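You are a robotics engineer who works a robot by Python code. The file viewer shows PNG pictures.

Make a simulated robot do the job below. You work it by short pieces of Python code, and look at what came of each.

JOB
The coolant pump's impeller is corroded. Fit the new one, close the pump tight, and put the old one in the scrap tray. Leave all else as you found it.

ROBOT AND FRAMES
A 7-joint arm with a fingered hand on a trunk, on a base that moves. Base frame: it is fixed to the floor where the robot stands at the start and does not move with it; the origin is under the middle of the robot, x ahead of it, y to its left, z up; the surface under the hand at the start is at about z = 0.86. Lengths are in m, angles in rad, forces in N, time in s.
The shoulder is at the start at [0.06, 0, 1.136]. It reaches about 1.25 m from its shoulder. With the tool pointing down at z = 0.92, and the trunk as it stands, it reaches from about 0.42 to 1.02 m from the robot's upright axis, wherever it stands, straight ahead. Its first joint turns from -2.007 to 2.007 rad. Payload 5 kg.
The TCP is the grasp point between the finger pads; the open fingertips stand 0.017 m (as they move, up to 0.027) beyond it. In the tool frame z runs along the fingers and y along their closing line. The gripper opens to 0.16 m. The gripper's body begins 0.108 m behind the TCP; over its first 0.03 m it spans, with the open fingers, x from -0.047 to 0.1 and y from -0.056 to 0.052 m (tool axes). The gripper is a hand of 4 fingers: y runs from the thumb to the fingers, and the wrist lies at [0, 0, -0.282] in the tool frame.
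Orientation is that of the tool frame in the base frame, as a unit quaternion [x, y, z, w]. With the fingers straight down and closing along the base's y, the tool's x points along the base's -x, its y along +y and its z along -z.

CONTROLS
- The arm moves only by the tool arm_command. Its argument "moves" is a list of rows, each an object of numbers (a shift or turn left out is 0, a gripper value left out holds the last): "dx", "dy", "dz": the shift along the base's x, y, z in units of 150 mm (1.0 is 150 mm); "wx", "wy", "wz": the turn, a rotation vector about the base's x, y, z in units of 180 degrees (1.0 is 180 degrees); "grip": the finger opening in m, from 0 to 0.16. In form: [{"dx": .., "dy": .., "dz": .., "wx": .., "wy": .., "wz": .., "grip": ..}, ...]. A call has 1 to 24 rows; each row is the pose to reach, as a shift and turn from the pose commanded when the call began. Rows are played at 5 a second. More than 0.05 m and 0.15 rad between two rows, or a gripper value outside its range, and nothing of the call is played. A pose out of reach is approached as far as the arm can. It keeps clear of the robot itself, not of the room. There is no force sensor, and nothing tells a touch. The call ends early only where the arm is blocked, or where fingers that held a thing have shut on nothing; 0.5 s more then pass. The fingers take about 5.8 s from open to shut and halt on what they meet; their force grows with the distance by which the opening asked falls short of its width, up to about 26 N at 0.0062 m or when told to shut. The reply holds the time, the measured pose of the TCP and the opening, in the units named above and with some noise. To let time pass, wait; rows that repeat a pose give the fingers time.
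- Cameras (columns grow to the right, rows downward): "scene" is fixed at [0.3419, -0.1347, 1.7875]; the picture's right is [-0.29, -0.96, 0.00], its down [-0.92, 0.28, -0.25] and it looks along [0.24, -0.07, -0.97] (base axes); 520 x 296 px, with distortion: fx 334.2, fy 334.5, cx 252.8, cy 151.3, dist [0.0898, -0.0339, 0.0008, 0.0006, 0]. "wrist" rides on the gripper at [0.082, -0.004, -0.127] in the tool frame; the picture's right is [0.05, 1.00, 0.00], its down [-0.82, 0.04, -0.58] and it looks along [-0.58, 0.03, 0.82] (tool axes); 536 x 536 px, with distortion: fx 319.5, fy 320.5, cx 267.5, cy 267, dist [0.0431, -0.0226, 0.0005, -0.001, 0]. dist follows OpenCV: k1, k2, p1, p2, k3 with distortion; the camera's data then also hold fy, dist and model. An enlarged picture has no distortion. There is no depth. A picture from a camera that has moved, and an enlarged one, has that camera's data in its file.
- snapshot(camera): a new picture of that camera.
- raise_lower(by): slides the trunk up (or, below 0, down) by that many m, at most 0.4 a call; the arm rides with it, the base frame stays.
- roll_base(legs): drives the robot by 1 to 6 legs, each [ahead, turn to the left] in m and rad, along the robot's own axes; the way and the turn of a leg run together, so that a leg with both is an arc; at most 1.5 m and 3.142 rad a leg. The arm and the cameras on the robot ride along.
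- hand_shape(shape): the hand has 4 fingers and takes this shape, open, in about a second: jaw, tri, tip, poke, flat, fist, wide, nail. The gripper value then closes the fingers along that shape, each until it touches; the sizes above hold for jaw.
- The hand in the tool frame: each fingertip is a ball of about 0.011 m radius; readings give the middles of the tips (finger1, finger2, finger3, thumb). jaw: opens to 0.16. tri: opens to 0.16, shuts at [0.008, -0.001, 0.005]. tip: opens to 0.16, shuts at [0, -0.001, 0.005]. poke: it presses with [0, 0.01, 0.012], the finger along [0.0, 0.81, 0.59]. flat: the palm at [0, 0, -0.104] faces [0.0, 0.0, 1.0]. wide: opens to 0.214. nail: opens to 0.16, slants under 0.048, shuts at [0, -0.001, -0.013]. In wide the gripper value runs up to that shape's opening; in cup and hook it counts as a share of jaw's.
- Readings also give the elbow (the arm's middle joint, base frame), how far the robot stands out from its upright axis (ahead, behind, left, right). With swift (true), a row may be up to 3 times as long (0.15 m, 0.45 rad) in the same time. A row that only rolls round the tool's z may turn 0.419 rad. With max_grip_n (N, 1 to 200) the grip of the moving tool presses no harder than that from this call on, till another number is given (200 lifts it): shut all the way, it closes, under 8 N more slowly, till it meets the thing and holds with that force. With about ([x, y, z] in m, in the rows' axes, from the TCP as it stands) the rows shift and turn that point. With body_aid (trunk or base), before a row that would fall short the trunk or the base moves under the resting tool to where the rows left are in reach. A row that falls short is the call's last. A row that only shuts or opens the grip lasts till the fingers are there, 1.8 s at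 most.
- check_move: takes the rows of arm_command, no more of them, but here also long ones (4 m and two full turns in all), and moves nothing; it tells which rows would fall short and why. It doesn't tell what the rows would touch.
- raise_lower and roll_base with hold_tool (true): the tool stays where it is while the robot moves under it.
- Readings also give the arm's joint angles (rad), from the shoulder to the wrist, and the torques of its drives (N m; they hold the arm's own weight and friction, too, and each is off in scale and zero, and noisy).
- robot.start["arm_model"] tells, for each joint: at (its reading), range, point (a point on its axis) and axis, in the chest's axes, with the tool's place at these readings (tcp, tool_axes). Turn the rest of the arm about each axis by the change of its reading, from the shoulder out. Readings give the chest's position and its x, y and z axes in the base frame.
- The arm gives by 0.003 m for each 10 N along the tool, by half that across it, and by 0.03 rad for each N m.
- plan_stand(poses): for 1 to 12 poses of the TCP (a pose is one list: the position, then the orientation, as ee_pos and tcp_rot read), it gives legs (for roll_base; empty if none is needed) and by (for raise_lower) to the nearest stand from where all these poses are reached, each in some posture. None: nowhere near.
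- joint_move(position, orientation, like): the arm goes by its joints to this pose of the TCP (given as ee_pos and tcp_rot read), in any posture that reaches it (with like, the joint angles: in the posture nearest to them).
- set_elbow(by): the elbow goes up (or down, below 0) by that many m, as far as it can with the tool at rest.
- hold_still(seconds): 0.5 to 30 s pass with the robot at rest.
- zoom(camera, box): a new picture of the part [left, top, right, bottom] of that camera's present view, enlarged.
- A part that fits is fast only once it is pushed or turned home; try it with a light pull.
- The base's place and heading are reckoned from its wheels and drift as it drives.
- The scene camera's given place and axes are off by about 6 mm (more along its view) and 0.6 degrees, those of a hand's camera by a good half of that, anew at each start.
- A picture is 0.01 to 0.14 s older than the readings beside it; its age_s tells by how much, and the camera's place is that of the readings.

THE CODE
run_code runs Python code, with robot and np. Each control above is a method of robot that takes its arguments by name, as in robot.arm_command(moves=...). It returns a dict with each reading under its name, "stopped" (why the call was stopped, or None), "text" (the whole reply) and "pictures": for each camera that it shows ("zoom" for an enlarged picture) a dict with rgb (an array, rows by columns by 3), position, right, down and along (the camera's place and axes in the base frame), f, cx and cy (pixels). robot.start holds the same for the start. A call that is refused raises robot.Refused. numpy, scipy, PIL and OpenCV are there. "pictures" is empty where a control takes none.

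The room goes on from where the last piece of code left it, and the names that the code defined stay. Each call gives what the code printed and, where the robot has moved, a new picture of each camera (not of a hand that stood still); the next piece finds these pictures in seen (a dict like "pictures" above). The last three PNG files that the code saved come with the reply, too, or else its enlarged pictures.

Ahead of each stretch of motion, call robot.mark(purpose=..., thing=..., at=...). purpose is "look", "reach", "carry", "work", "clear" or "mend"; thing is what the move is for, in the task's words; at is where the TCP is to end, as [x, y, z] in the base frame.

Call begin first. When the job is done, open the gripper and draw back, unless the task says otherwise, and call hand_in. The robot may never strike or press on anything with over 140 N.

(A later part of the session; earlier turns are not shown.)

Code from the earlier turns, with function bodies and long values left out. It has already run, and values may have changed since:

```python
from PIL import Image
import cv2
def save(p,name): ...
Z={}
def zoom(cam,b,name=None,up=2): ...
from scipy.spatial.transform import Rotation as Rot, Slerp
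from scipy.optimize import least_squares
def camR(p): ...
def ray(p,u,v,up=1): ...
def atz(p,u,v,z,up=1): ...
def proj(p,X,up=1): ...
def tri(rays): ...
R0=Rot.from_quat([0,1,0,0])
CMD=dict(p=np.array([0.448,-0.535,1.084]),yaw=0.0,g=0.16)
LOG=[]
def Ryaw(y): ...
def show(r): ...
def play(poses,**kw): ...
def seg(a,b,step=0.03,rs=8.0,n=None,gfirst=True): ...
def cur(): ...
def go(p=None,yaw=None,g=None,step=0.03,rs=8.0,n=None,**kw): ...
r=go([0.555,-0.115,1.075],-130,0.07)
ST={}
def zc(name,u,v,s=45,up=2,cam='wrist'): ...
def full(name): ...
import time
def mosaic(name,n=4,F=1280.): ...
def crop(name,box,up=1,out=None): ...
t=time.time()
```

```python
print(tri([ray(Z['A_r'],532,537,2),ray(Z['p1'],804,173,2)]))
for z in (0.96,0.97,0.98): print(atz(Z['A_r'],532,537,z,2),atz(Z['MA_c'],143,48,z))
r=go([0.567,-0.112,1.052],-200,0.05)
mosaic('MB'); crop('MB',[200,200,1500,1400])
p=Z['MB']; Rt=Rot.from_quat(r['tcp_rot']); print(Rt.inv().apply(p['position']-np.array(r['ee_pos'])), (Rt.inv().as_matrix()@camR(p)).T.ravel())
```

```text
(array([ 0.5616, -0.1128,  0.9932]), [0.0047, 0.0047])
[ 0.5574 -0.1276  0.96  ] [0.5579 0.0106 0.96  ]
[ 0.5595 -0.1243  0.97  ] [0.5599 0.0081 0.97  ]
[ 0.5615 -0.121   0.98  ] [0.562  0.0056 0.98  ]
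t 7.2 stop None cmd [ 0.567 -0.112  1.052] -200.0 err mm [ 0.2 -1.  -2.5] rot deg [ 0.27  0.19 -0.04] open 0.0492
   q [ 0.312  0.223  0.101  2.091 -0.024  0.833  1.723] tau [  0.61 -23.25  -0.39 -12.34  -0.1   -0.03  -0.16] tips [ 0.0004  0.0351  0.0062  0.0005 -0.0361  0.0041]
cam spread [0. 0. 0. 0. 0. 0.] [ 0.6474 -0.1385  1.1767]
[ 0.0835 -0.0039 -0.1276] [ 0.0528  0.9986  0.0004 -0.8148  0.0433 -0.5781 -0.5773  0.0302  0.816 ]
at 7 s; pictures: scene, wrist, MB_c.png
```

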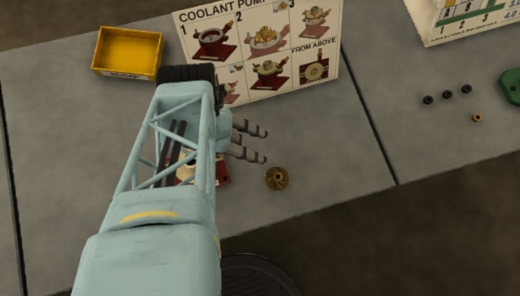

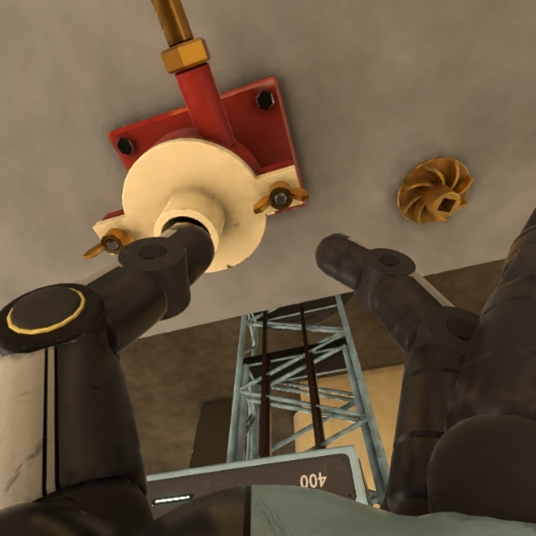

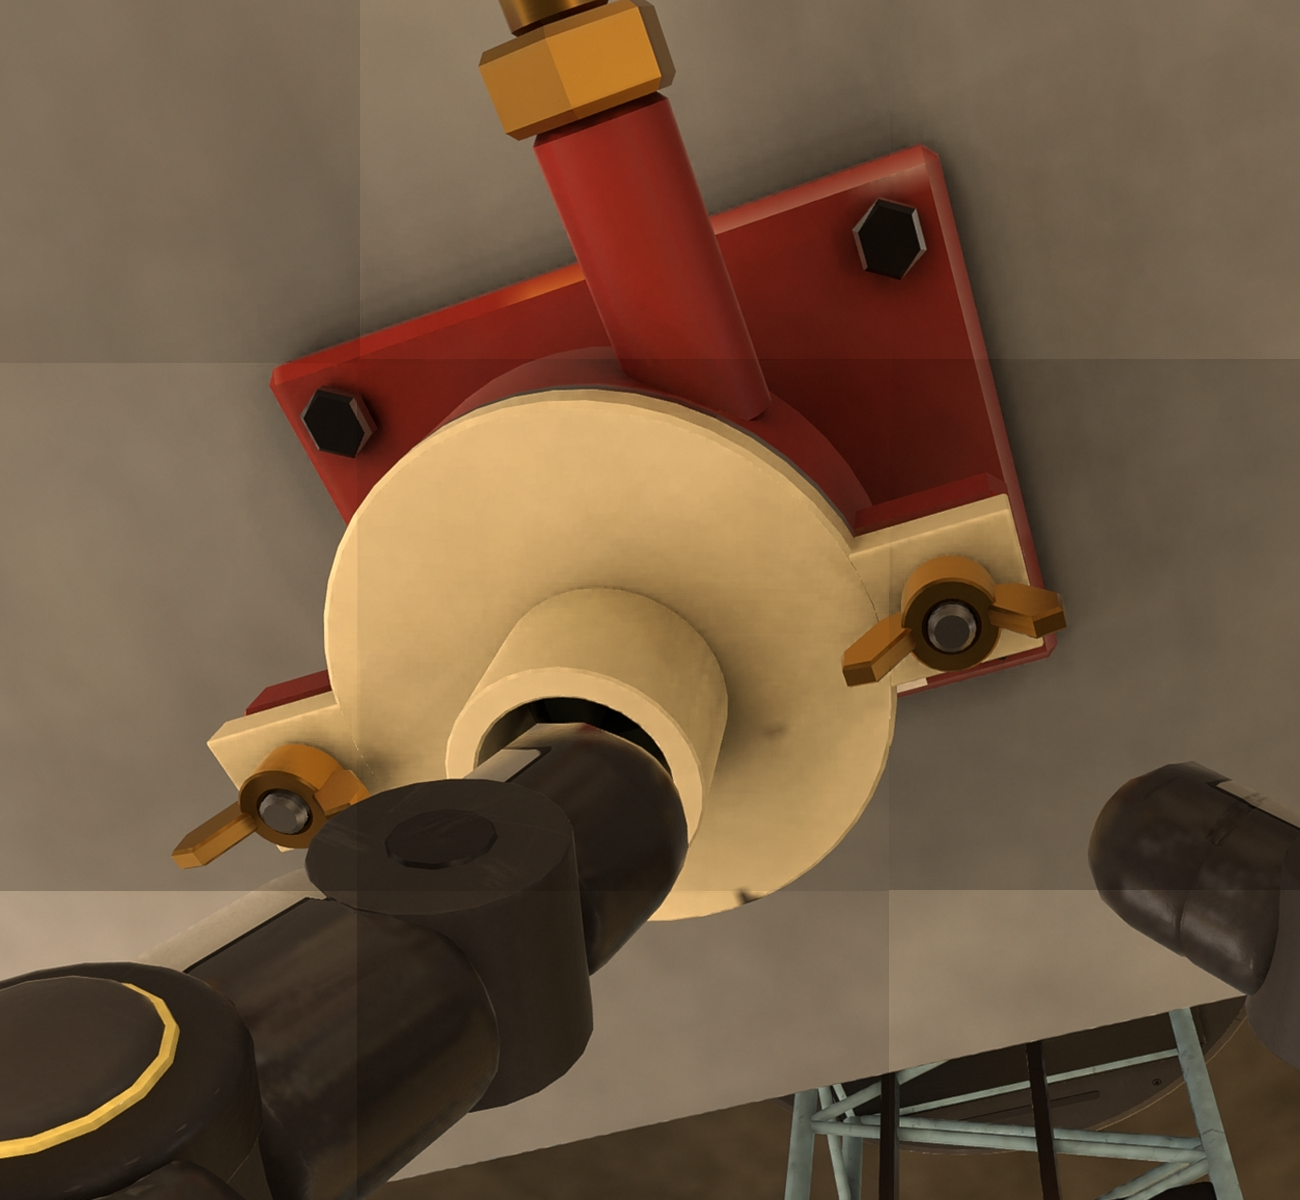

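```python
crop('MB',[1550,600,1950,960],2.5,'MB_i')
OBS={'A':{}, 'B':{}}
def ob(view,name,pic,u,v,up=1):
    p=Z[pic]; u=(u+.5)/up-.5; v=(v+.5)/up-.5
    OBS.setdefault(view,{})[name]=np.array([(u-p['cx'])/p['f'],(v-p['cy'])/p['f']]); VP[view]=(p,ST[pic])
VP={}
ob('A','sR','A_r',532,537,2); ob('B','sR','MB_c',951,630)
ob('A','sL','MA_c',143,48); ob('B','sL','MB_c',281,815)
ob('A','eR_far','A_r',812,514,2); ob('B','eR_far','MB_c',1007,508)
ob('A','eR_near','A_r',490,734,2); ob('B','eR_near','MB_c',1044,643)
ob('A','jR_near','A_r',231,398,2); ob('B','jR_near','MB_c',892,685)
ob('A','jR_far','A_r',561,152,2); ob('B','jR_far','MB_c',849,555)
ob('A','jL_far','A_l',960,116,2); ob('B','jL_far','MB_c',338,706)
ob('A','bRfar','MA_c',848,514); ob('B','bRfar','MB_c',889,240)
for n in OBS['A']:
    rs=[]
    for v in 'AB':
        p=VP[v][0]; d=camR(p)@np.r_[OBS[v][n],1]; rs.append((p['position'],d/np.linalg.norm(d)))
    print(n,tri(rs))
AM=robot.start['arm_model']
def fk(r,q=None):
    q=np.array(r['joint angles']) if q is None else q
    T=np.eye(4)
    for i in range(7):
        a=np.array(AM['axis'][i]); a=a/np.linalg.norm(a); R=Rot.from_rotvec(a*(q[i]-AM['at'][i])).as_matrix(); pt=np.array(AM['point'][i])
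        M=np.eye(4); M[:3,:3]=R; M[:3,3]=pt-R@pt; T=T@M
    C=np.array(r['chest axes']).T
    return np.array(r['chest position'])+C@(T[:3,:3]@AM['tcp']+T[:3,3]), C@T[:3,:3]@np.array(AM['tool_axes']).T
for r in [robot.start]+[l[1] for l in LOG]:
    P,R=fk(r); print(P,r['ee_pos'],np.degrees((Rot.from_matrix(R)*Rot.from_quat(r['tcp_rot']).inv()).as_rotvec()))
print(LOG[-1][1]['tcp_rot'],type(LOG[-1][1]['tcp_rot']))
```

```text
sR (array([ 0.562 , -0.1208,  0.9797]), [0.0006, 0.0006])
sL (array([0.562 , 0.0064, 0.9777]), [0.0005, 0.0005])
eR_far (array([ 0.5745, -0.1344,  0.967 ]), [0.0006, 0.0006])
eR_near (array([ 0.5489, -0.1346,  0.9659]), [0.0005, 0.0005])
jR_near (array([ 0.5494, -0.1066,  0.9667]), [0.0004, 0.0004])
jR_far (array([ 0.5746, -0.1067,  0.9666]), [0.0004, 0.0004])
jL_far (array([ 0.5749, -0.0084,  0.9664]), [0.0002, 0.0002])
bRfar (array([ 0.607 , -0.1229,  0.8823]), [0.0003, 0.0003])
[ 0.4481 -0.5369  1.0839] [0.4478, -0.5352, 1.0841] [ 0.0803 -0.0411 -0.2505]
[ 0.5558 -0.1169  1.0719] [0.5558, -0.1157, 1.0726] [ 0.1451 -0.0245  0.014 ]
[ 0.5666 -0.1141  1.0504] [0.5672, -0.113, 1.0495] [ 0.0291 -0.0059  0.0131]
[0.985, -0.174, -0.002, -0.002] <class 'list'>
at 7 s; pictures: MB_i.png
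```

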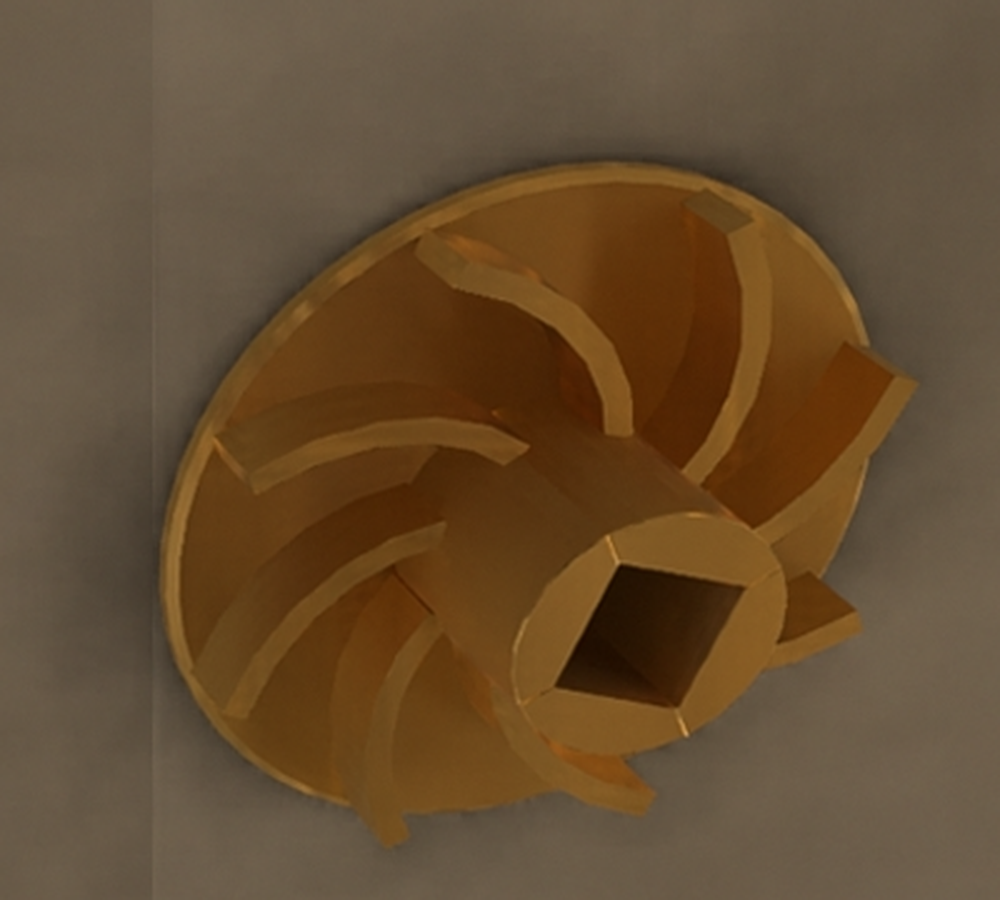

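```python
CT=dict(position=np.array([0.082,-0.004,-0.127]),right=np.array([0.0523,0.9986,0.001]),down=np.array([-0.8157,0.0433,-0.577]),along=np.array([-0.576,0.0294,0.817]))
def intool(p):
    q=dict(p); q.update(CT); return q
wB=intool(seen['wrist']); wA=intool(Z['A']); w0=intool(robot.start['pictures']['wrist'])
print(proj(wB,np.array(LOG[-1][1]['fingertips'])[[1,3]]))
print(proj(intool(Z['MB_c']),np.array(LOG[-1][1]['fingertips'])[[1,3]]))
def atx(p,u,v,x):
    o,d=ray(p,u,v); return o+d*(x-o[0])/d[0]
for x in (0.012,0.014,0.016):
    print(x,'thumb DIP',atx(wB,146,254,x),'f DIP',atx(wB,389,260,x),'thumb2',atx(wB,45,310,x+.002),'f2',atx(wB,461,328,x))
    print(x,'A thumb DIP',atx(wA,131,252,x),'f DIP',atx(wA,411,263,x))
crop('MB',[400,850,1800,1500],1,'MB_f')
# tube
for z in (0.99,0.996,1.0):
    a=atz(Z['MA_c'],331,460,z);b=atz(Z['MA_c'],552,497,z); print(z,(a+b)/2,np.linalg.norm(a-b), np.linalg.norm(atz(Z['MA_c'],297,455,z)-atz(Z['MA_c'],585,500,z)), atz(Z['MB_c'],560,667,z))
```

```text
[[338.6592 249.4623]
 [191.7315 244.8976]]
[[1184.1657  829.5437]
 [ 596.9167  811.4479]]
0.012 thumb DIP [ 0.012  -0.0475 -0.0226] f DIP [ 0.012   0.0488 -0.0191] thumb2 [ 0.014  -0.0653 -0.057 ] f2 [ 0.012   0.0597 -0.0559]
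0.012 A thumb DIP [ 0.012  -0.0534 -0.0216] f DIP [ 0.012   0.0572 -0.0206]
0.014 thumb DIP [ 0.014  -0.0462 -0.0256] f DIP [ 0.014   0.0473 -0.0222] thumb2 [ 0.016  -0.0635 -0.0591] f2 [ 0.014   0.0579 -0.0579]
0.014 A thumb DIP [ 0.014  -0.052  -0.0247] f DIP [ 0.014   0.0555 -0.0237]
0.016 thumb DIP [ 0.016  -0.045  -0.0285] f DIP [ 0.016   0.0458 -0.0253] thumb2 [ 0.018  -0.0617 -0.0611] f2 [ 0.016   0.0561 -0.0599]
0.016 A thumb DIP [ 0.016  -0.0506 -0.0277] f DIP [ 0.016   0.0537 -0.0267]
0.99 [ 0.5607 -0.0572  0.99  ] 0.03316559085603599 0.043178229321948564 [ 0.579  -0.0604  0.99  ]
0.996 [ 0.562  -0.0569  0.996 ] 0.03222249348572219 0.041950412374405006 [ 0.5812 -0.0629  0.996 ]
1.0 [ 0.5629 -0.0568  1.    ] 0.031593761905513044 0.04113186774270932 [ 0.5827 -0.0646  1.    ]
at 7 s; pictures: MB_f.png
```

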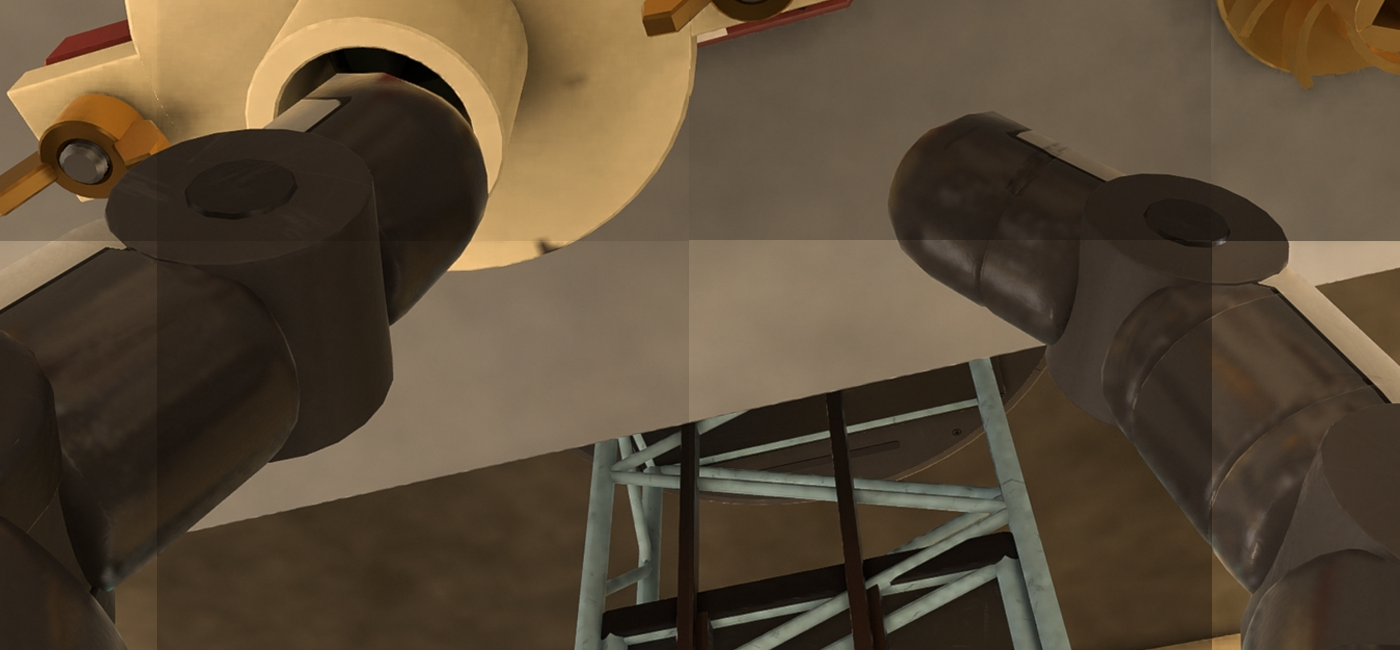

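```python
r=go([0.562,-0.1195,1.022],-268,0.032)
print(r['text'])
mosaic('MC'); crop('MC',[500,400,1700,1500])
p=Z['MC']; Rt=Rot.from_quat(r['tcp_rot']); print(Rt.inv().apply(p['position']-np.array(r['ee_pos'])), (Rt.inv().as_matrix()@camR(p)).T.ravel())
```

```text
t 9.7 stop None cmd [ 0.562  -0.1195  1.022 ] -268.0 err mm [ 0.6  0.6 -0.3] rot deg [-0.    0.16 -0.22] open 0.033
   q [ 0.173  0.255 -0.068  2.126  0.024  0.761  2.854] tau [  0.42 -22.76  -1.79 -11.3    0.13   0.11   0.07] tips [ 0.0001  0.0268  0.0062  0.0001 -0.0274  0.0041]
time: 9.7
ee_pos: [0.5626, -0.1189, 1.0217]
tcp_rot: [0.718, -0.696, -0.001, 0.001]
opening: 0.033
shape: tip
fingertips: [[0.0304, 0.1247, -0.0153], [0.0001, 0.0268, 0.0062], [-0.0296, 0.1253, -0.0151], [0.0001, -0.0274, 0.0041]]
joint angles: [0.173, 0.255, -0.068, 2.126, 0.024, 0.761, 2.854]
joint torques: [0.42, -22.76, -1.79, -11.3, 0.13, 0.11, 0.07]
elbow: [0.2249, -0.0324, 1.6084]
joints allow a turn about the tool's z of: [0.175, -6.283]
trunk travel left (down, up): [-0.491, 0.499]
robot x, y, heading: [0.0035, -0.0026, -0.0]
stands out: [0.645, 0.31, 0.35, 0.35]
chest position: [-0.0005, -0.0013, 1.1346]
chest axes: [[1.0, 0.0, -0.0002], [0.0, 1.0, 0.0], [0.0002, 0.0, 1.0]]
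cam spread [0. 0. 0. 0. 0. 0.] [ 0.5713 -0.2006  1.1486]
[ 0.0819 -0.0058 -0.1269] [ 0.0527  0.9986  0.002  -0.8166  0.0443 -0.5754 -0.5747  0.0287  0.8178]
at 10 s; pictures: scene, wrist, MC_c.png
```

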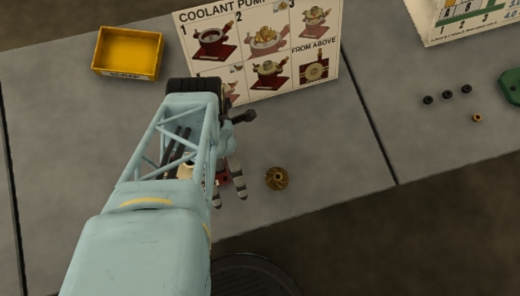

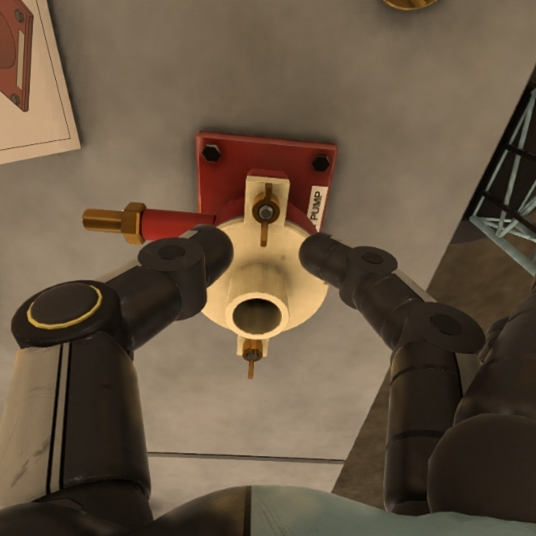

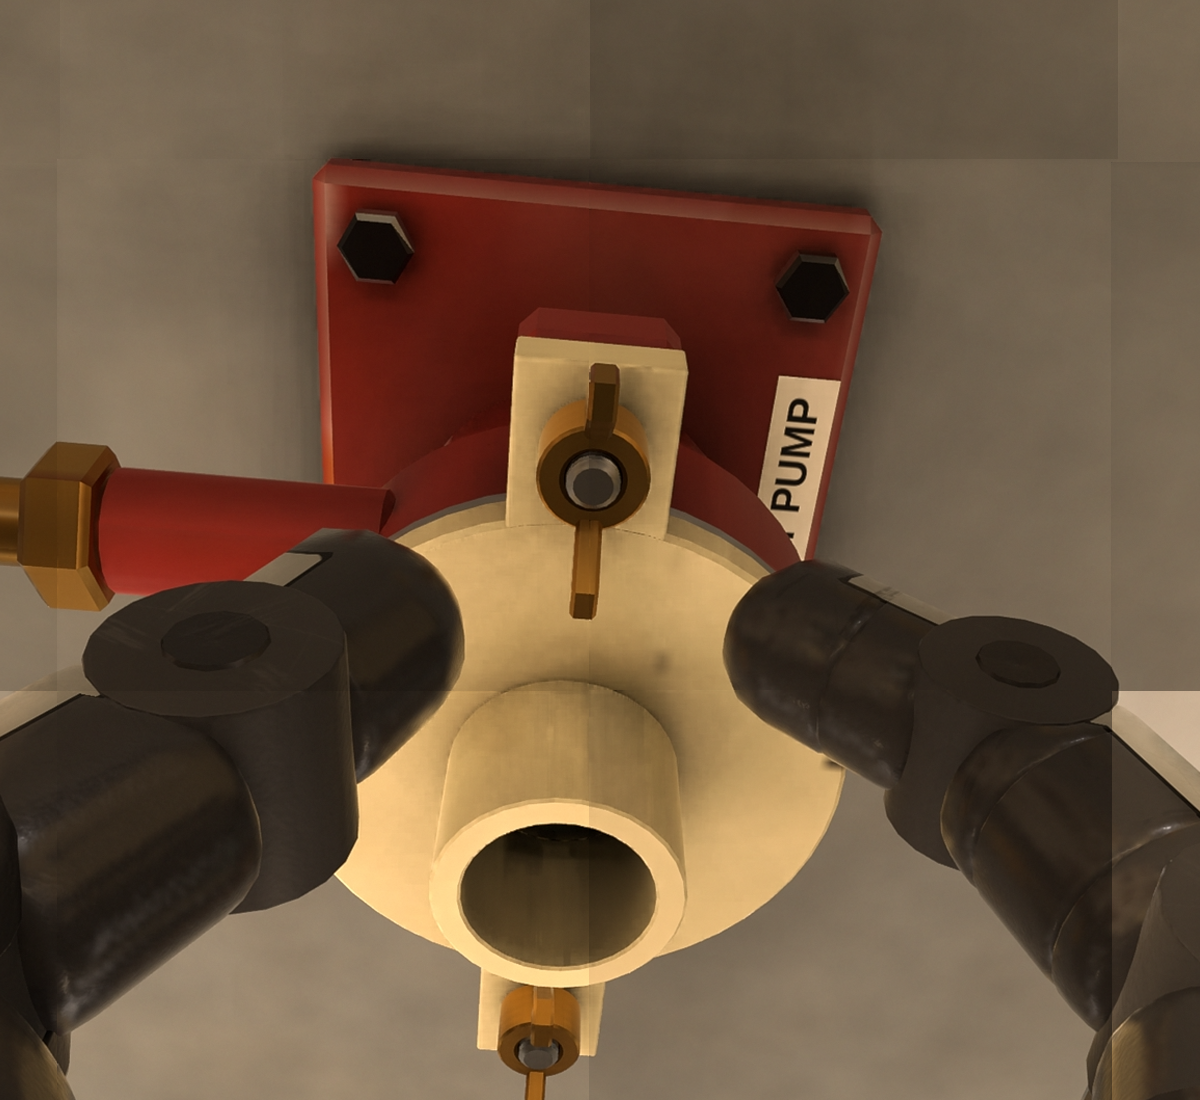

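```python
for n,uv in dict(sR=(592.5,484),sL=(537.5,1056),eR_far=(515,355),eR_near=(687,369),jR_near=(665,540),jR_far=(507,527),bRfar=(374,250),bRnear=(812,290),eL_far=(478,1048),eL_near=(595,1055)).items(): ob('C',n,'MC_c',*uv)
ob('B','eL_far','MB_c',208,744)
for n,a,b in [('i1',(475,661),(621,562)),('i2',(599,646),(745,588)),('i3',(613,741),(678,707)),('i4',(491,756),(554,688))]:
    ob('A',n,'A_i',*a,2); ob('B',n,'MB_i',*b,2.5)
def trin(n,views=None):
    rs=[]
    for v in (views or OBS):
        if n in OBS[v]:
            p=VP[v][0]; d=camR(p)@np.r_[OBS[v][n],1]; rs.append((p['position'],d/np.linalg.norm(d)))
    return tri(rs)
cb=[(621,562),(745,588),(678,707),(554,688)]
for k in range(4):
    for j in range(4): ob('B','i%d'%(j+1),'MB_i',*cb[(j+k)%4],2.5)
    print(k,[trin('i%d'%(j+1)) for j in range(4)])
for n in OBS['C']:
    if sum(n in OBS[v] for v in OBS)>1: print(n,trin(n))
crop('MA',[1600,0,2200,800],1.5,'MA_k'); crop('MC',[0,200,500,800],1.5,'MC_k')
```

```text
0 [(array([ 0.4586, -0.2757,  0.859 ]), [0.0036, 0.0036]), (array([ 0.4754, -0.2704,  0.8858]), [0.0039, 0.0039]), (array([ 0.4908, -0.2464,  0.9313]), [0.0013, 0.0013]), (array([ 0.4801, -0.2462,  0.917 ]), [0.0049, 0.0049])]
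1 [(array([ 0.4438, -0.295 ,  0.8368]), [0.0017, 0.0017]), (array([ 0.4891, -0.2469,  0.9223]), [0.0055, 0.0055]), (array([ 0.4997, -0.234 ,  0.944 ]), [0.0025, 0.0025]), (array([ 0.4688, -0.2668,  0.8853]), [0.0081, 0.0081])]
2 [(array([ 0.463 , -0.2653,  0.8841]), [0.0039, 0.0039]), (array([ 0.4962, -0.2362,  0.932 ]), [0.0015, 0.0015]), (array([ 0.4905, -0.2521,  0.9164]), [0.005, 0.005]), (array([ 0.4518, -0.2884,  0.859 ]), [0.0035, 0.0035])]
3 [(array([ 0.4738, -0.2508,  0.8995]), [0.0007, 0.0007]), (array([ 0.4848, -0.257 ,  0.8989]), [0.0008, 0.0008]), (array([ 0.479 , -0.2678,  0.8994]), [0.0008, 0.0008]), (array([ 0.4674, -0.2626,  0.8983]), [0.0008, 0.0008])]
sR (array([ 0.5637, -0.1207,  0.9822]), [0.0018, 0.0001, 0.0018])
sL (array([0.5642, 0.0045, 0.9815]), [0.002, 0.0006, 0.0021])
eR_far (array([ 0.5761, -0.1341,  0.9698]), [0.0018, 0.0001, 0.0017])
eR_near (array([ 0.5511, -0.1341,  0.9694]), [0.0018, 0.0004, 0.0017])
jR_near (array([ 0.5514, -0.1064,  0.9699]), [0.0016, 0.0004, 0.0016])
jR_far (array([ 0.5762, -0.1067,  0.9699]), [0.0016, 0.0004, 0.0015])
bRfar (array([ 0.6082, -0.1227,  0.8868]), [0.0016, 0.0004, 0.0018])
eL_far (array([0.5781, 0.0134, 0.9732]), [0.0007, 0.0007])
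at 10 s; pictures: MA_k.png, MC_k.png
```

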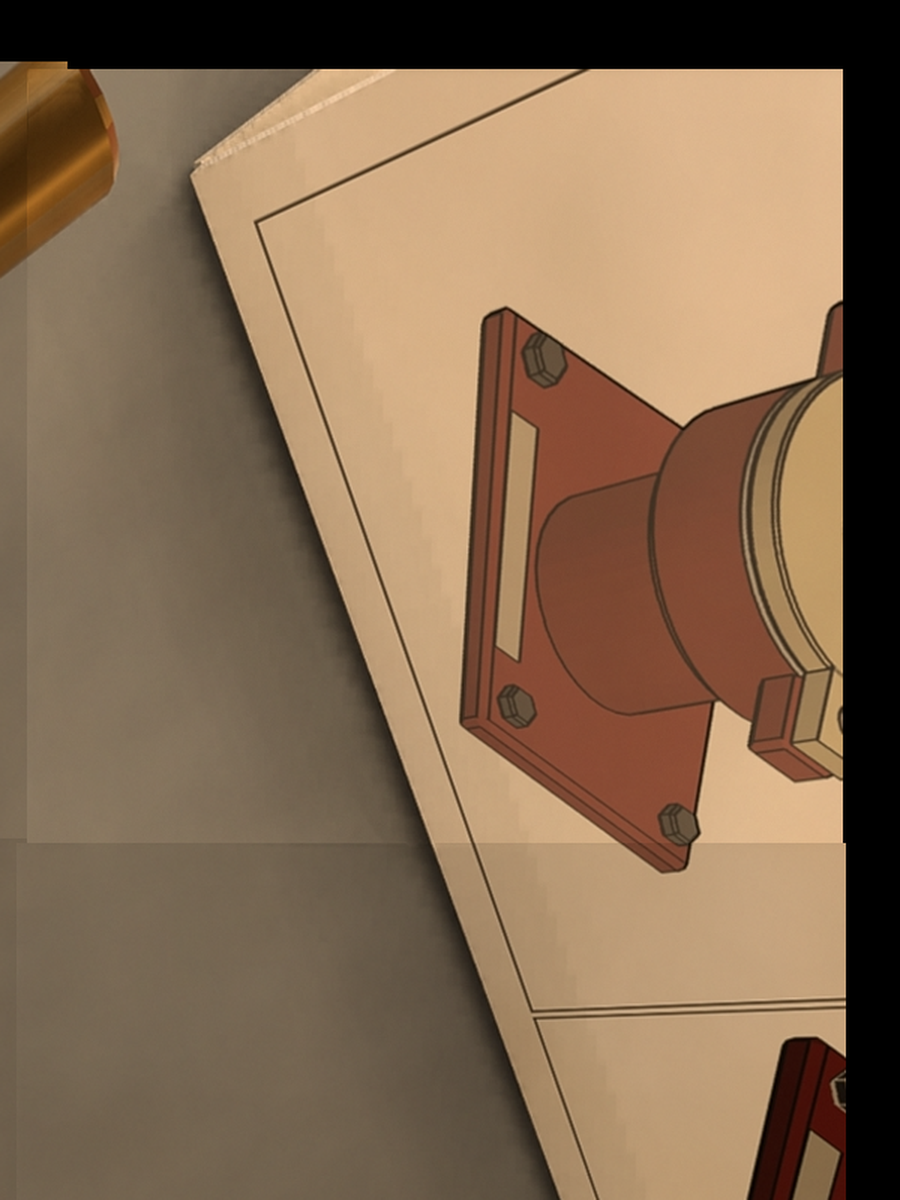

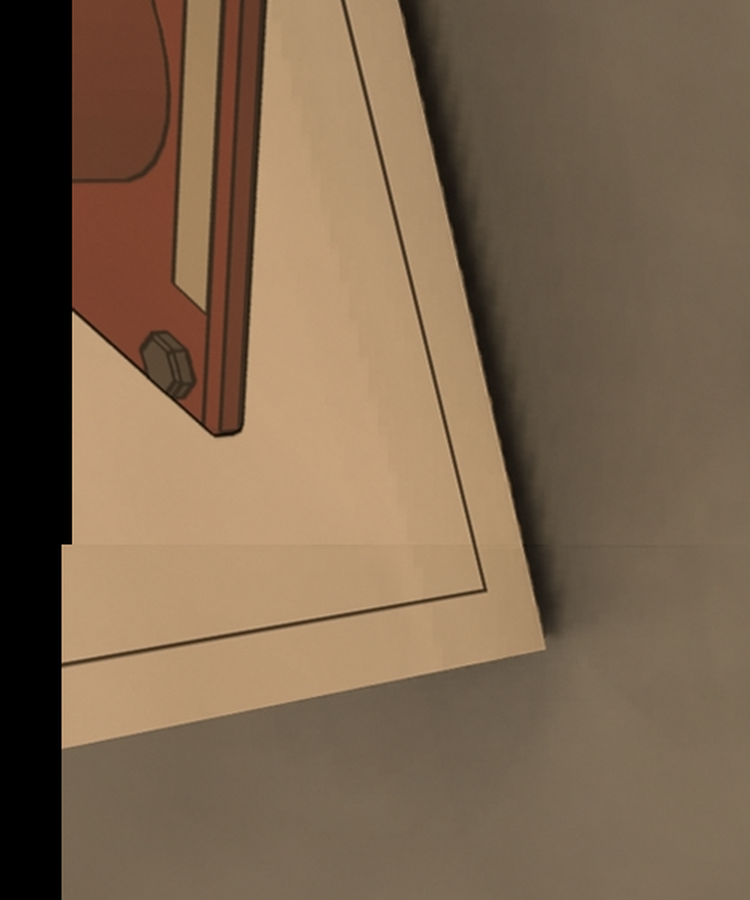

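```python
ob('A','k1','MA_k',256,222,1.5); ob('C','k1','MC_k',485,590,1.5)
ob('A','k0','MA_k',191,176,1.5); ob('C','k0','MC_k',545,649,1.5)
Rc0=camR(CT); tc0=CT['position']
def nrm(pic,u,v): p=Z[pic]; return np.array([(u-p['cx'])/p['f'],(v-p['cy'])/p['f']])
TIPS=[(np.array([0,0.0266,0.0062]),nrm('MC_c',811,649)),(np.array([0,-0.0284,0.004]),nrm('MC_c',355,637)),
      (np.array([0,0.0351,0.0062]),nrm('MB_c',1178,851)),(np.array([0,-0.0369,0.004]),nrm('MB_c',577,832))]
def toolpose(v,mode):
    p,(c,r)=VP[v]
    if mode=='cam':
        R=camR(p)@Rc0.T; return p['position']-R@tc0,R
    if mode=='ee': return np.array(r['ee_pos']),Rot.from_quat(r['tcp_rot']).as_matrix()
    if mode=='fk': return fk(r)
def BA(mode,usetips=True,sp=0.0005,sr=0.002,pr=True):
    views=list(OBS); names=[n for n in sorted({n for v in OBS for n in OBS[v]}) if sum(n in OBS[v] for v in OBS)>1]
    x0=np.r_[np.zeros(6+6*len(views)),np.concatenate([trin(n)[0] for n in names])]
    def res(x):
        Rc=Rot.from_rotvec(x[3:6]).as_matrix()@Rc0; tc=tc0+x[:3]; out=[x[:3]/0.003,x[3:6]/0.005]
        P=dict(zip(names,x[6+6*len(views):].reshape(-1,3)))
        for i,v in enumerate(views):
            d=x[6+6*i:12+6*i]; t,R=toolpose(v,mode); t=t+d[:3]; R=Rot.from_rotvec(d[3:]).as_matrix()@R
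            out+=[d[:3]/sp,d[3:]/sr]
            for n,uv in OBS[v].items():
                if n in P:
                    c=Rc.T@(R.T@(P[n]-t)-tc); out.append((c[:2]/c[2]-uv)/0.0012)
        if usetips:
            for X,uv in TIPS:
                c=Rc.T@(X-tc); out.append((c[:2]/c[2]-uv)/0.004)
        out.append([(P['sR'][2]-P['sL'][2])/0.0002,(P['eR_far'][2]-P['eR_near'][2])/0.0003])
        return np.concatenate(out)
    s=least_squares(res,x0,x_scale=0.001); x=s.x; cov=np.linalg.inv(s.jac.T@s.jac); sd=np.sqrt(np.diag(cov))
    P=dict(zip(names,x[6+6*len(views):].reshape(-1,3)))
    if pr:
        print(mode,usetips,'cost',round(2*s.cost,1),'dof',len(s.fun)-len(x),'cam',x[:3]*1e3,np.degrees(x[3:6]),'sd',sd[:3]*1e3)
        print('  pose corr',[np.round(np.r_[x[6+6*i:9+6*i]*1e3,np.degrees(x[9+6*i:12+6*i])],2) for i in range(len(views))])
        print('  ',{n:P[n] for n in ['sR','sL','eR_far','k0']},'imp',np.mean([P['i%d'%j] for j in (1,2,3,4)],0),'sd sR',sd[6+6*len(views):].reshape(-1,3)[names.index('sR')]*1e3)
    return tc0+x[:3],Rot.from_rotvec(x[3:6]).as_matrix()@Rc0,P
for m in ('cam','ee','fk'):
    for u in (False,True): BA(m,u)
```

```text
cam False cost 21.1 dof 31 cam [2.4195 1.1804 0.0686] [0.0189 0.0287 0.0096] sd [1.5021 0.7083 2.999 ]
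  pose corr [array([ 0.12, -0.59, -0.49, -0.01, -0.  , -0.01]), array([ 0.48,  0.93,  0.52,  0.02, -0.01, -0.04]), array([-0.59, -0.34, -0.03, -0.  ,  0.  ,  0.05])]
   {'sR': array([ 0.5636, -0.1213,  0.9765]), 'sL': array([0.5642, 0.0069, 0.9765]), 'eR_far': array([ 0.5763, -0.1351,  0.9636]), 'k0': array([ 0.7204, -0.1145,  0.8665])} imp [ 0.4768 -0.2617  0.8951] sd sR [0.4213 0.4202 4.7021]
cam True cost 24.0 dof 39 cam [1.5495 0.9992 1.707 ] [ 0.0273  0.0332 -0.0266] sd [0.7675 0.5404 1.0895]
  pose corr [array([ 0.34, -0.54, -0.64, -0.01, -0.01, -0.01]), array([ 0.45,  0.82,  0.52,  0.01, -0.01, -0.04]), array([-0.79, -0.28,  0.13,  0.01, -0.  ,  0.05])]
   {'sR': array([ 0.5636, -0.1212,  0.9766]), 'sL': array([0.5641, 0.006 , 0.9766]), 'eR_far': array([ 0.5762, -0.1348,  0.9638]), 'k0': array([ 0.719 , -0.1142,  0.8676])} imp [ 0.4776 -0.2604  0.8959] sd sR [0.395  0.383  1.3137]
ee False cost 14.2 dof 31 cam [2.0599 0.8315 0.0424] [ 0.0119  0.216  -0.0044] sd [1.5129 0.7067 2.9993]
  pose corr [array([ 0.2 ,  0.08, -0.39,  0.04, -0.01, -0.05]), array([-0.3 ,  0.1 ,  0.58, -0.03,  0.05, -0.  ]), array([ 0.1 , -0.18, -0.2 , -0.02, -0.03,  0.05])]
   {'sR': array([ 0.5627, -0.1216,  0.9772]), 'sL': array([0.5634, 0.0055, 0.9772]), 'eR_far': array([ 0.5753, -0.1352,  0.9641]), 'k0': array([ 0.7187, -0.115 ,  0.8676])} imp [ 0.4766 -0.2613  0.8956] sd sR [0.4212 0.4187 4.736 ]
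ee True cost 16.3 dof 39 cam [1.0724 0.8745 1.5787] [ 0.0302  0.2047 -0.0405] sd [0.7655 0.5384 1.0913]
  pose corr [array([ 0.29,  0.14, -0.53,  0.06, -0.02, -0.04]), array([-0.31,  0.04,  0.59, -0.04,  0.06, -0.01]), array([ 0.02, -0.18, -0.06, -0.01, -0.04,  0.05])]
   {'sR': array([ 0.5626, -0.1215,  0.9778]), 'sL': array([0.5632, 0.0042, 0.9778]), 'eR_far': array([ 0.5751, -0.135 ,  0.965 ]), 'k0': array([ 0.7168, -0.1149,  0.8695])} imp [ 0.4775 -0.2597  0.8973] sd sR [0.3934 0.3811 1.3114]
fk False cost 9.6 dof 31 cam [ 1.1485  0.831  -0.0365] [-0.0393  0.0772 -0.0205] sd [1.4977 0.7007 2.9995]
  pose corr [array([-0.11,  0.08, -0.01,  0.02,  0.02, -0.05]), array([ 0.11, -0.21, -0.08, -0.04, -0.  ,  0.01]), array([-0.  ,  0.13,  0.09,  0.01, -0.01,  0.04])]
   {'sR': array([ 0.5622, -0.1229,  0.98  ]), 'sL': array([0.5628, 0.0025, 0.98  ]), 'eR_far': array([ 0.5746, -0.1364,  0.9671]), 'k0': array([ 0.7157, -0.1163,  0.8725])} imp [ 0.477  -0.2611  0.8995] sd sR [0.4193 0.4167 4.6895]
fk True cost 11.3 dof 39 cam [1.0836 0.6861 2.053 ] [-0.0391  0.0934 -0.0581] sd [0.7637 0.538  1.0866]
  pose corr [array([-0.03,  0.08, -0.03,  0.01,  0.01, -0.05]), array([ 0.1 , -0.24, -0.09, -0.04, -0.  ,  0.01]), array([-0.07,  0.16,  0.11,  0.01, -0.01,  0.04])]
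   {'sR': array([ 0.5622, -0.1229,  0.9779]), 'sL': array([0.5627, 0.0026, 0.9779]), 'eR_far': array([ 0.5747, -0.1363,  0.965 ]), 'k0': array([ 0.7158, -0.1161,  0.8703])} imp [ 0.4771 -0.2611  0.8972] sd sR [0.3931 0.3809 1.305 ]
at 10 s; pictures: none, as the robot has not moved
```

```python
tcC,RcC,PT=BA('fk',True,pr=False)
FKO=np.array([0.0004,0.0014,0.0]); PT={k:v+FKO for k,v in PT.items()}
SR=PT['sR'].copy(); SL=PT['sL'].copy(); print(SR,SL)
def est(r):
    P,R=fk(r); P=0.65*(P+FKO)+0.35*np.array(r['ee_pos'])
    return P,Rot.concatenate([Rot.from_matrix(R),Rot.from_quat(r['tcp_rot'])]).mean().as_matrix()
def show(r):
    P,R=est(r); e=(Rot.from_matrix(R)*Ryaw(CMD['yaw']).inv()).as_rotvec()
    print('t',r['time'],'stop',r['stopped'],'cmd',CMD['p'],round(CMD['yaw'],1),'ee err',np.round((np.array(r['ee_pos'])-CMD['p'])*1e3,1),'fk err',np.round((fk(r)[0]+FKO-CMD['p'])*1e3,1),'rot',np.round(np.degrees(e),2),'open',r['opening'])
    print('   q',np.array(r['joint angles']),'tau',np.array(r['joint torques']),'tips',np.array(r['fingertips'])[[1,3]].ravel())
def cal(name,pose=None):
    """picture with calibrated camera pose in base frame"""
    P,R=pose or est(ST[name][1]); q=dict(Z[name]); M=R@RcC
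    q.update(position=P+R@tcC,right=M[:,0],down=M[:,1],along=M[:,2]); return q
def calt(name): return cal(name,(np.zeros(3),np.eye(3)))
def circ(c,r,n=72):
    a=np.linspace(0,2*np.pi,n+1); return np.array(c)+np.c_[r*np.cos(a),r*np.sin(a),0*a]
def overlay(p,curves,out,up=2,gain=1.4):
    im=cv2.resize(p['rgb'],None,fx=up,fy=up,interpolation=cv2.INTER_CUBIC); im=(255*(im/255.)**(1/gain)).astype(np.uint8)
    cols=[(0,255,0),(0,255,255),(255,0,255),(255,255,255),(80,120,255)]
    for i,c in enumerate(curves):
        uv=proj(p,c,up); cv2.polylines(im,[np.round(uv*16).astype(np.int32)],False,cols[i%5],1,cv2.LINE_AA,4)
    Image.fromarray(im).save(out+'.png')
def zat(name,X,s=45,up=2):
    P,R=est(LOG[-1][1]); q=dict(robot.start['pictures']['wrist']); M=R@RcC
    q.update(position=P+R@tcC,right=M[:,0],down=M[:,1],along=M[:,2]); u,v=proj(q,X)[0]; return zc(name,u,v,s,up)
show(LOG[-1][1])
r=go([0.5623,-0.1215,0.9835],-270,0.032,step=0.012)
zat('D',SR,60)
overlay(cal('D'),[circ(SR,0.003),circ(SR-[0,0,0.002],0.0086),circ([SR[0],SR[1],0.965],0.0086),np.array([PT[k] for k in ('jR_far','eR_far','eR_near','jR_near')])],'D')
```

```text
[ 0.5626 -0.1215  0.9779] [0.5631 0.004  0.9779]
t 9.7 stop None cmd [ 0.562  -0.1195  1.022 ] -268.0 ee err [ 0.6  0.6 -0.3] fk err [ 0.6  0.3 -0.7] rot [-0.02  0.08 -0.21] open 0.033
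   q [ 0.173  0.255 -0.068  2.126  0.024  0.761  2.854] tau [  0.42 -22.76  -1.79 -11.3    0.13   0.11   0.07] tips [ 0.0001  0.0268  0.0062  0.0001 -0.0274  0.0041]
t 10.9 stop None cmd [ 0.5623 -0.1215  0.9835] -270.0 ee err [ 0.2  0.2 -1.2] fk err [-0.   0.3 -2.2] rot [0.01 0.31 0.11] open 0.033
   q [ 0.168  0.318 -0.079  2.149  0.038  0.681  2.868] tau [ -0.67 -24.17  -0.65 -10.72   0.03   0.34   0.01] tips [ 0.0001  0.0268  0.0062  0.0001 -0.0274  0.0041]
at 11 s; pictures: scene, wrist, D.png
```

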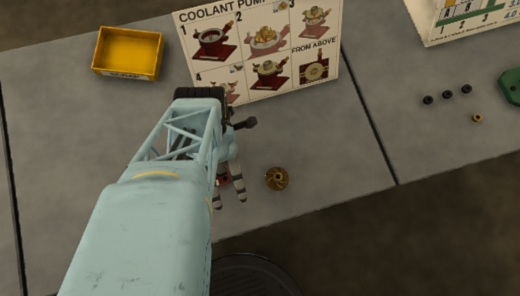

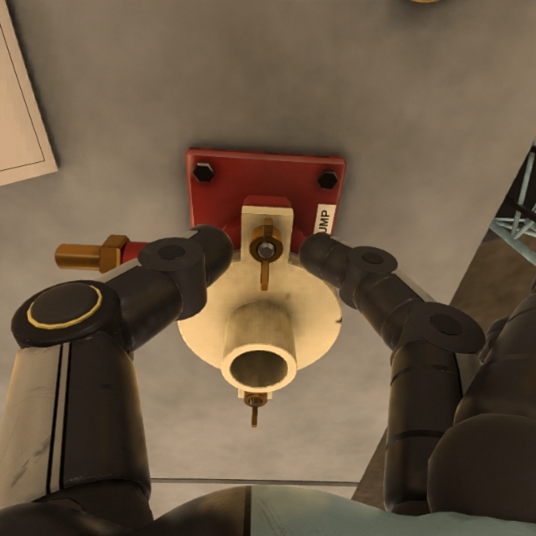

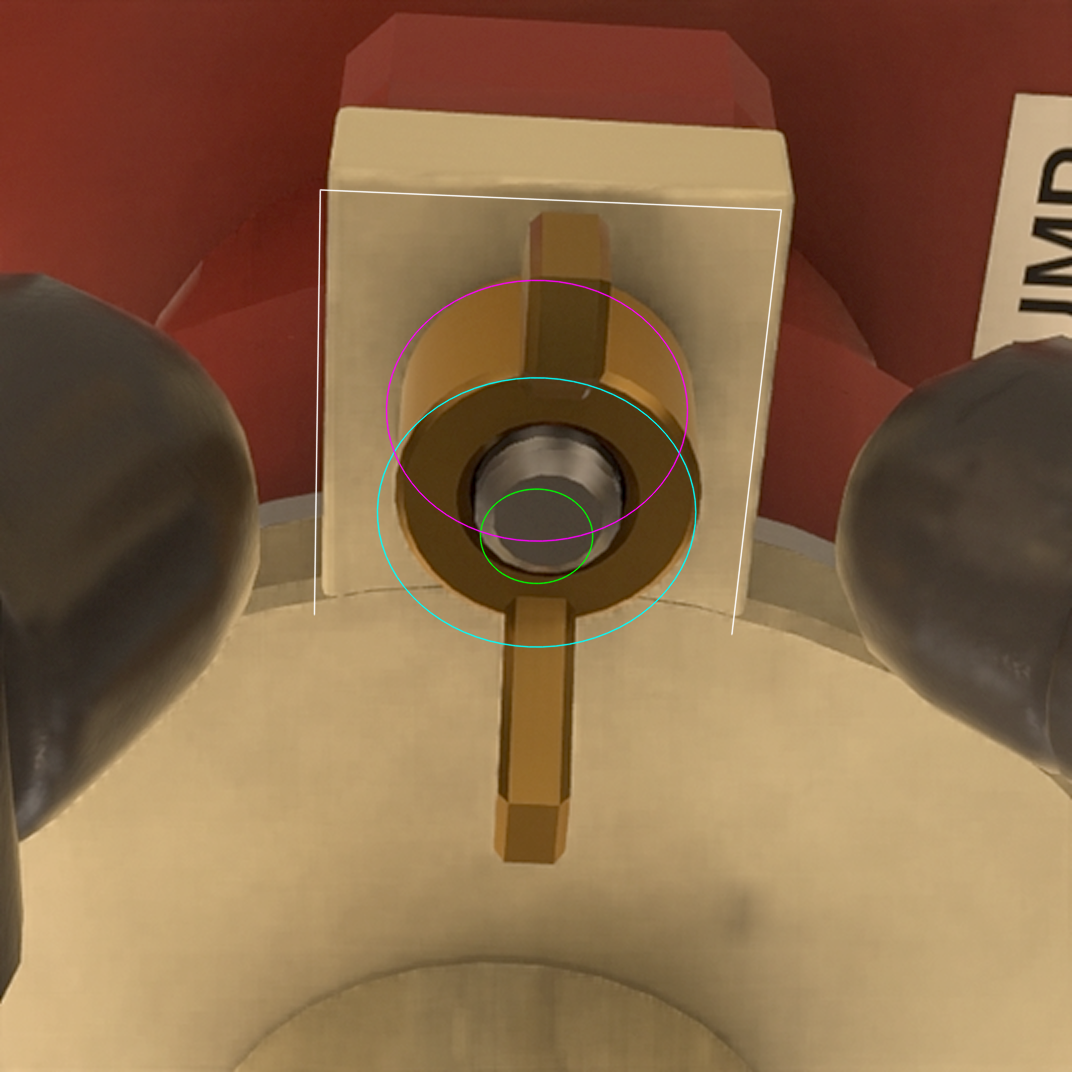

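```python
mosaic('MD')
robot.mark(purpose='work',thing='right wing nut: pinch and unscrew',at=[0.5623,-0.1215,0.984])
r=go(g=0.0,n=1)
print(r['text'])
zat('E',SR,60)
overlay(calt('E'),[circ([0,0,0.006],0.0082),circ([0,0,0.017],0.0082)],'E')
crop('MD',[100,450,1500,1750],1)
```

```text
cam spread [0. 0. 0. 0. 0. 0.] [ 0.569  -0.2026  1.1096]
t 12.8 stop None cmd [ 0.5623 -0.1215  0.9835] -270.0 ee err [-1.6  0.5  2.9] fk err [-1.2  2.4  2.4] rot [0.06 0.28 0.12] open 0.0116
   q [ 0.168  0.311 -0.079  2.15   0.037  0.688  2.868] tau [ -0.7  -21.01   0.01 -11.03   0.23  -1.42  -0.14] tips [-0.0006  0.0097  0.0028  0.0004 -0.0088  0.0006]
time: 12.8
ee_pos: [0.5607, -0.121, 0.9864]
tcp_rot: [0.708, -0.706, -0.002, 0.001]
opening: 0.0116
shape: tip
fingertips: [[0.0299, 0.1104, -0.0034], [-0.0006, 0.0097, 0.0028], [-0.029, 0.1112, -0.0042], [0.0004, -0.0088, 0.0006]]
joint angles: [0.168, 0.311, -0.079, 2.15, 0.037, 0.688, 2.868]
joint torques: [-0.7, -21.01, 0.01, -11.03, 0.23, -1.42, -0.14]
elbow: [0.2487, -0.0359, 1.5978]
joints allow a turn about the tool's z of: [1.047, -6.283]
trunk travel left (down, up): [-0.491, 0.499]
robot x, y, heading: [0.0034, -0.0026, -0.0]
stands out: [0.634, 0.31, 0.35, 0.35]
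chest position: [-0.0006, 0.0006, 1.1356]
chest axes: [[1.0, -0.0001, 0.0007], [0.0001, 1.0, -0.0001], [-0.0007, 0.0001, 1.0]]
at 13 s; pictures: scene, wrist, E.png, MD_c.png
```

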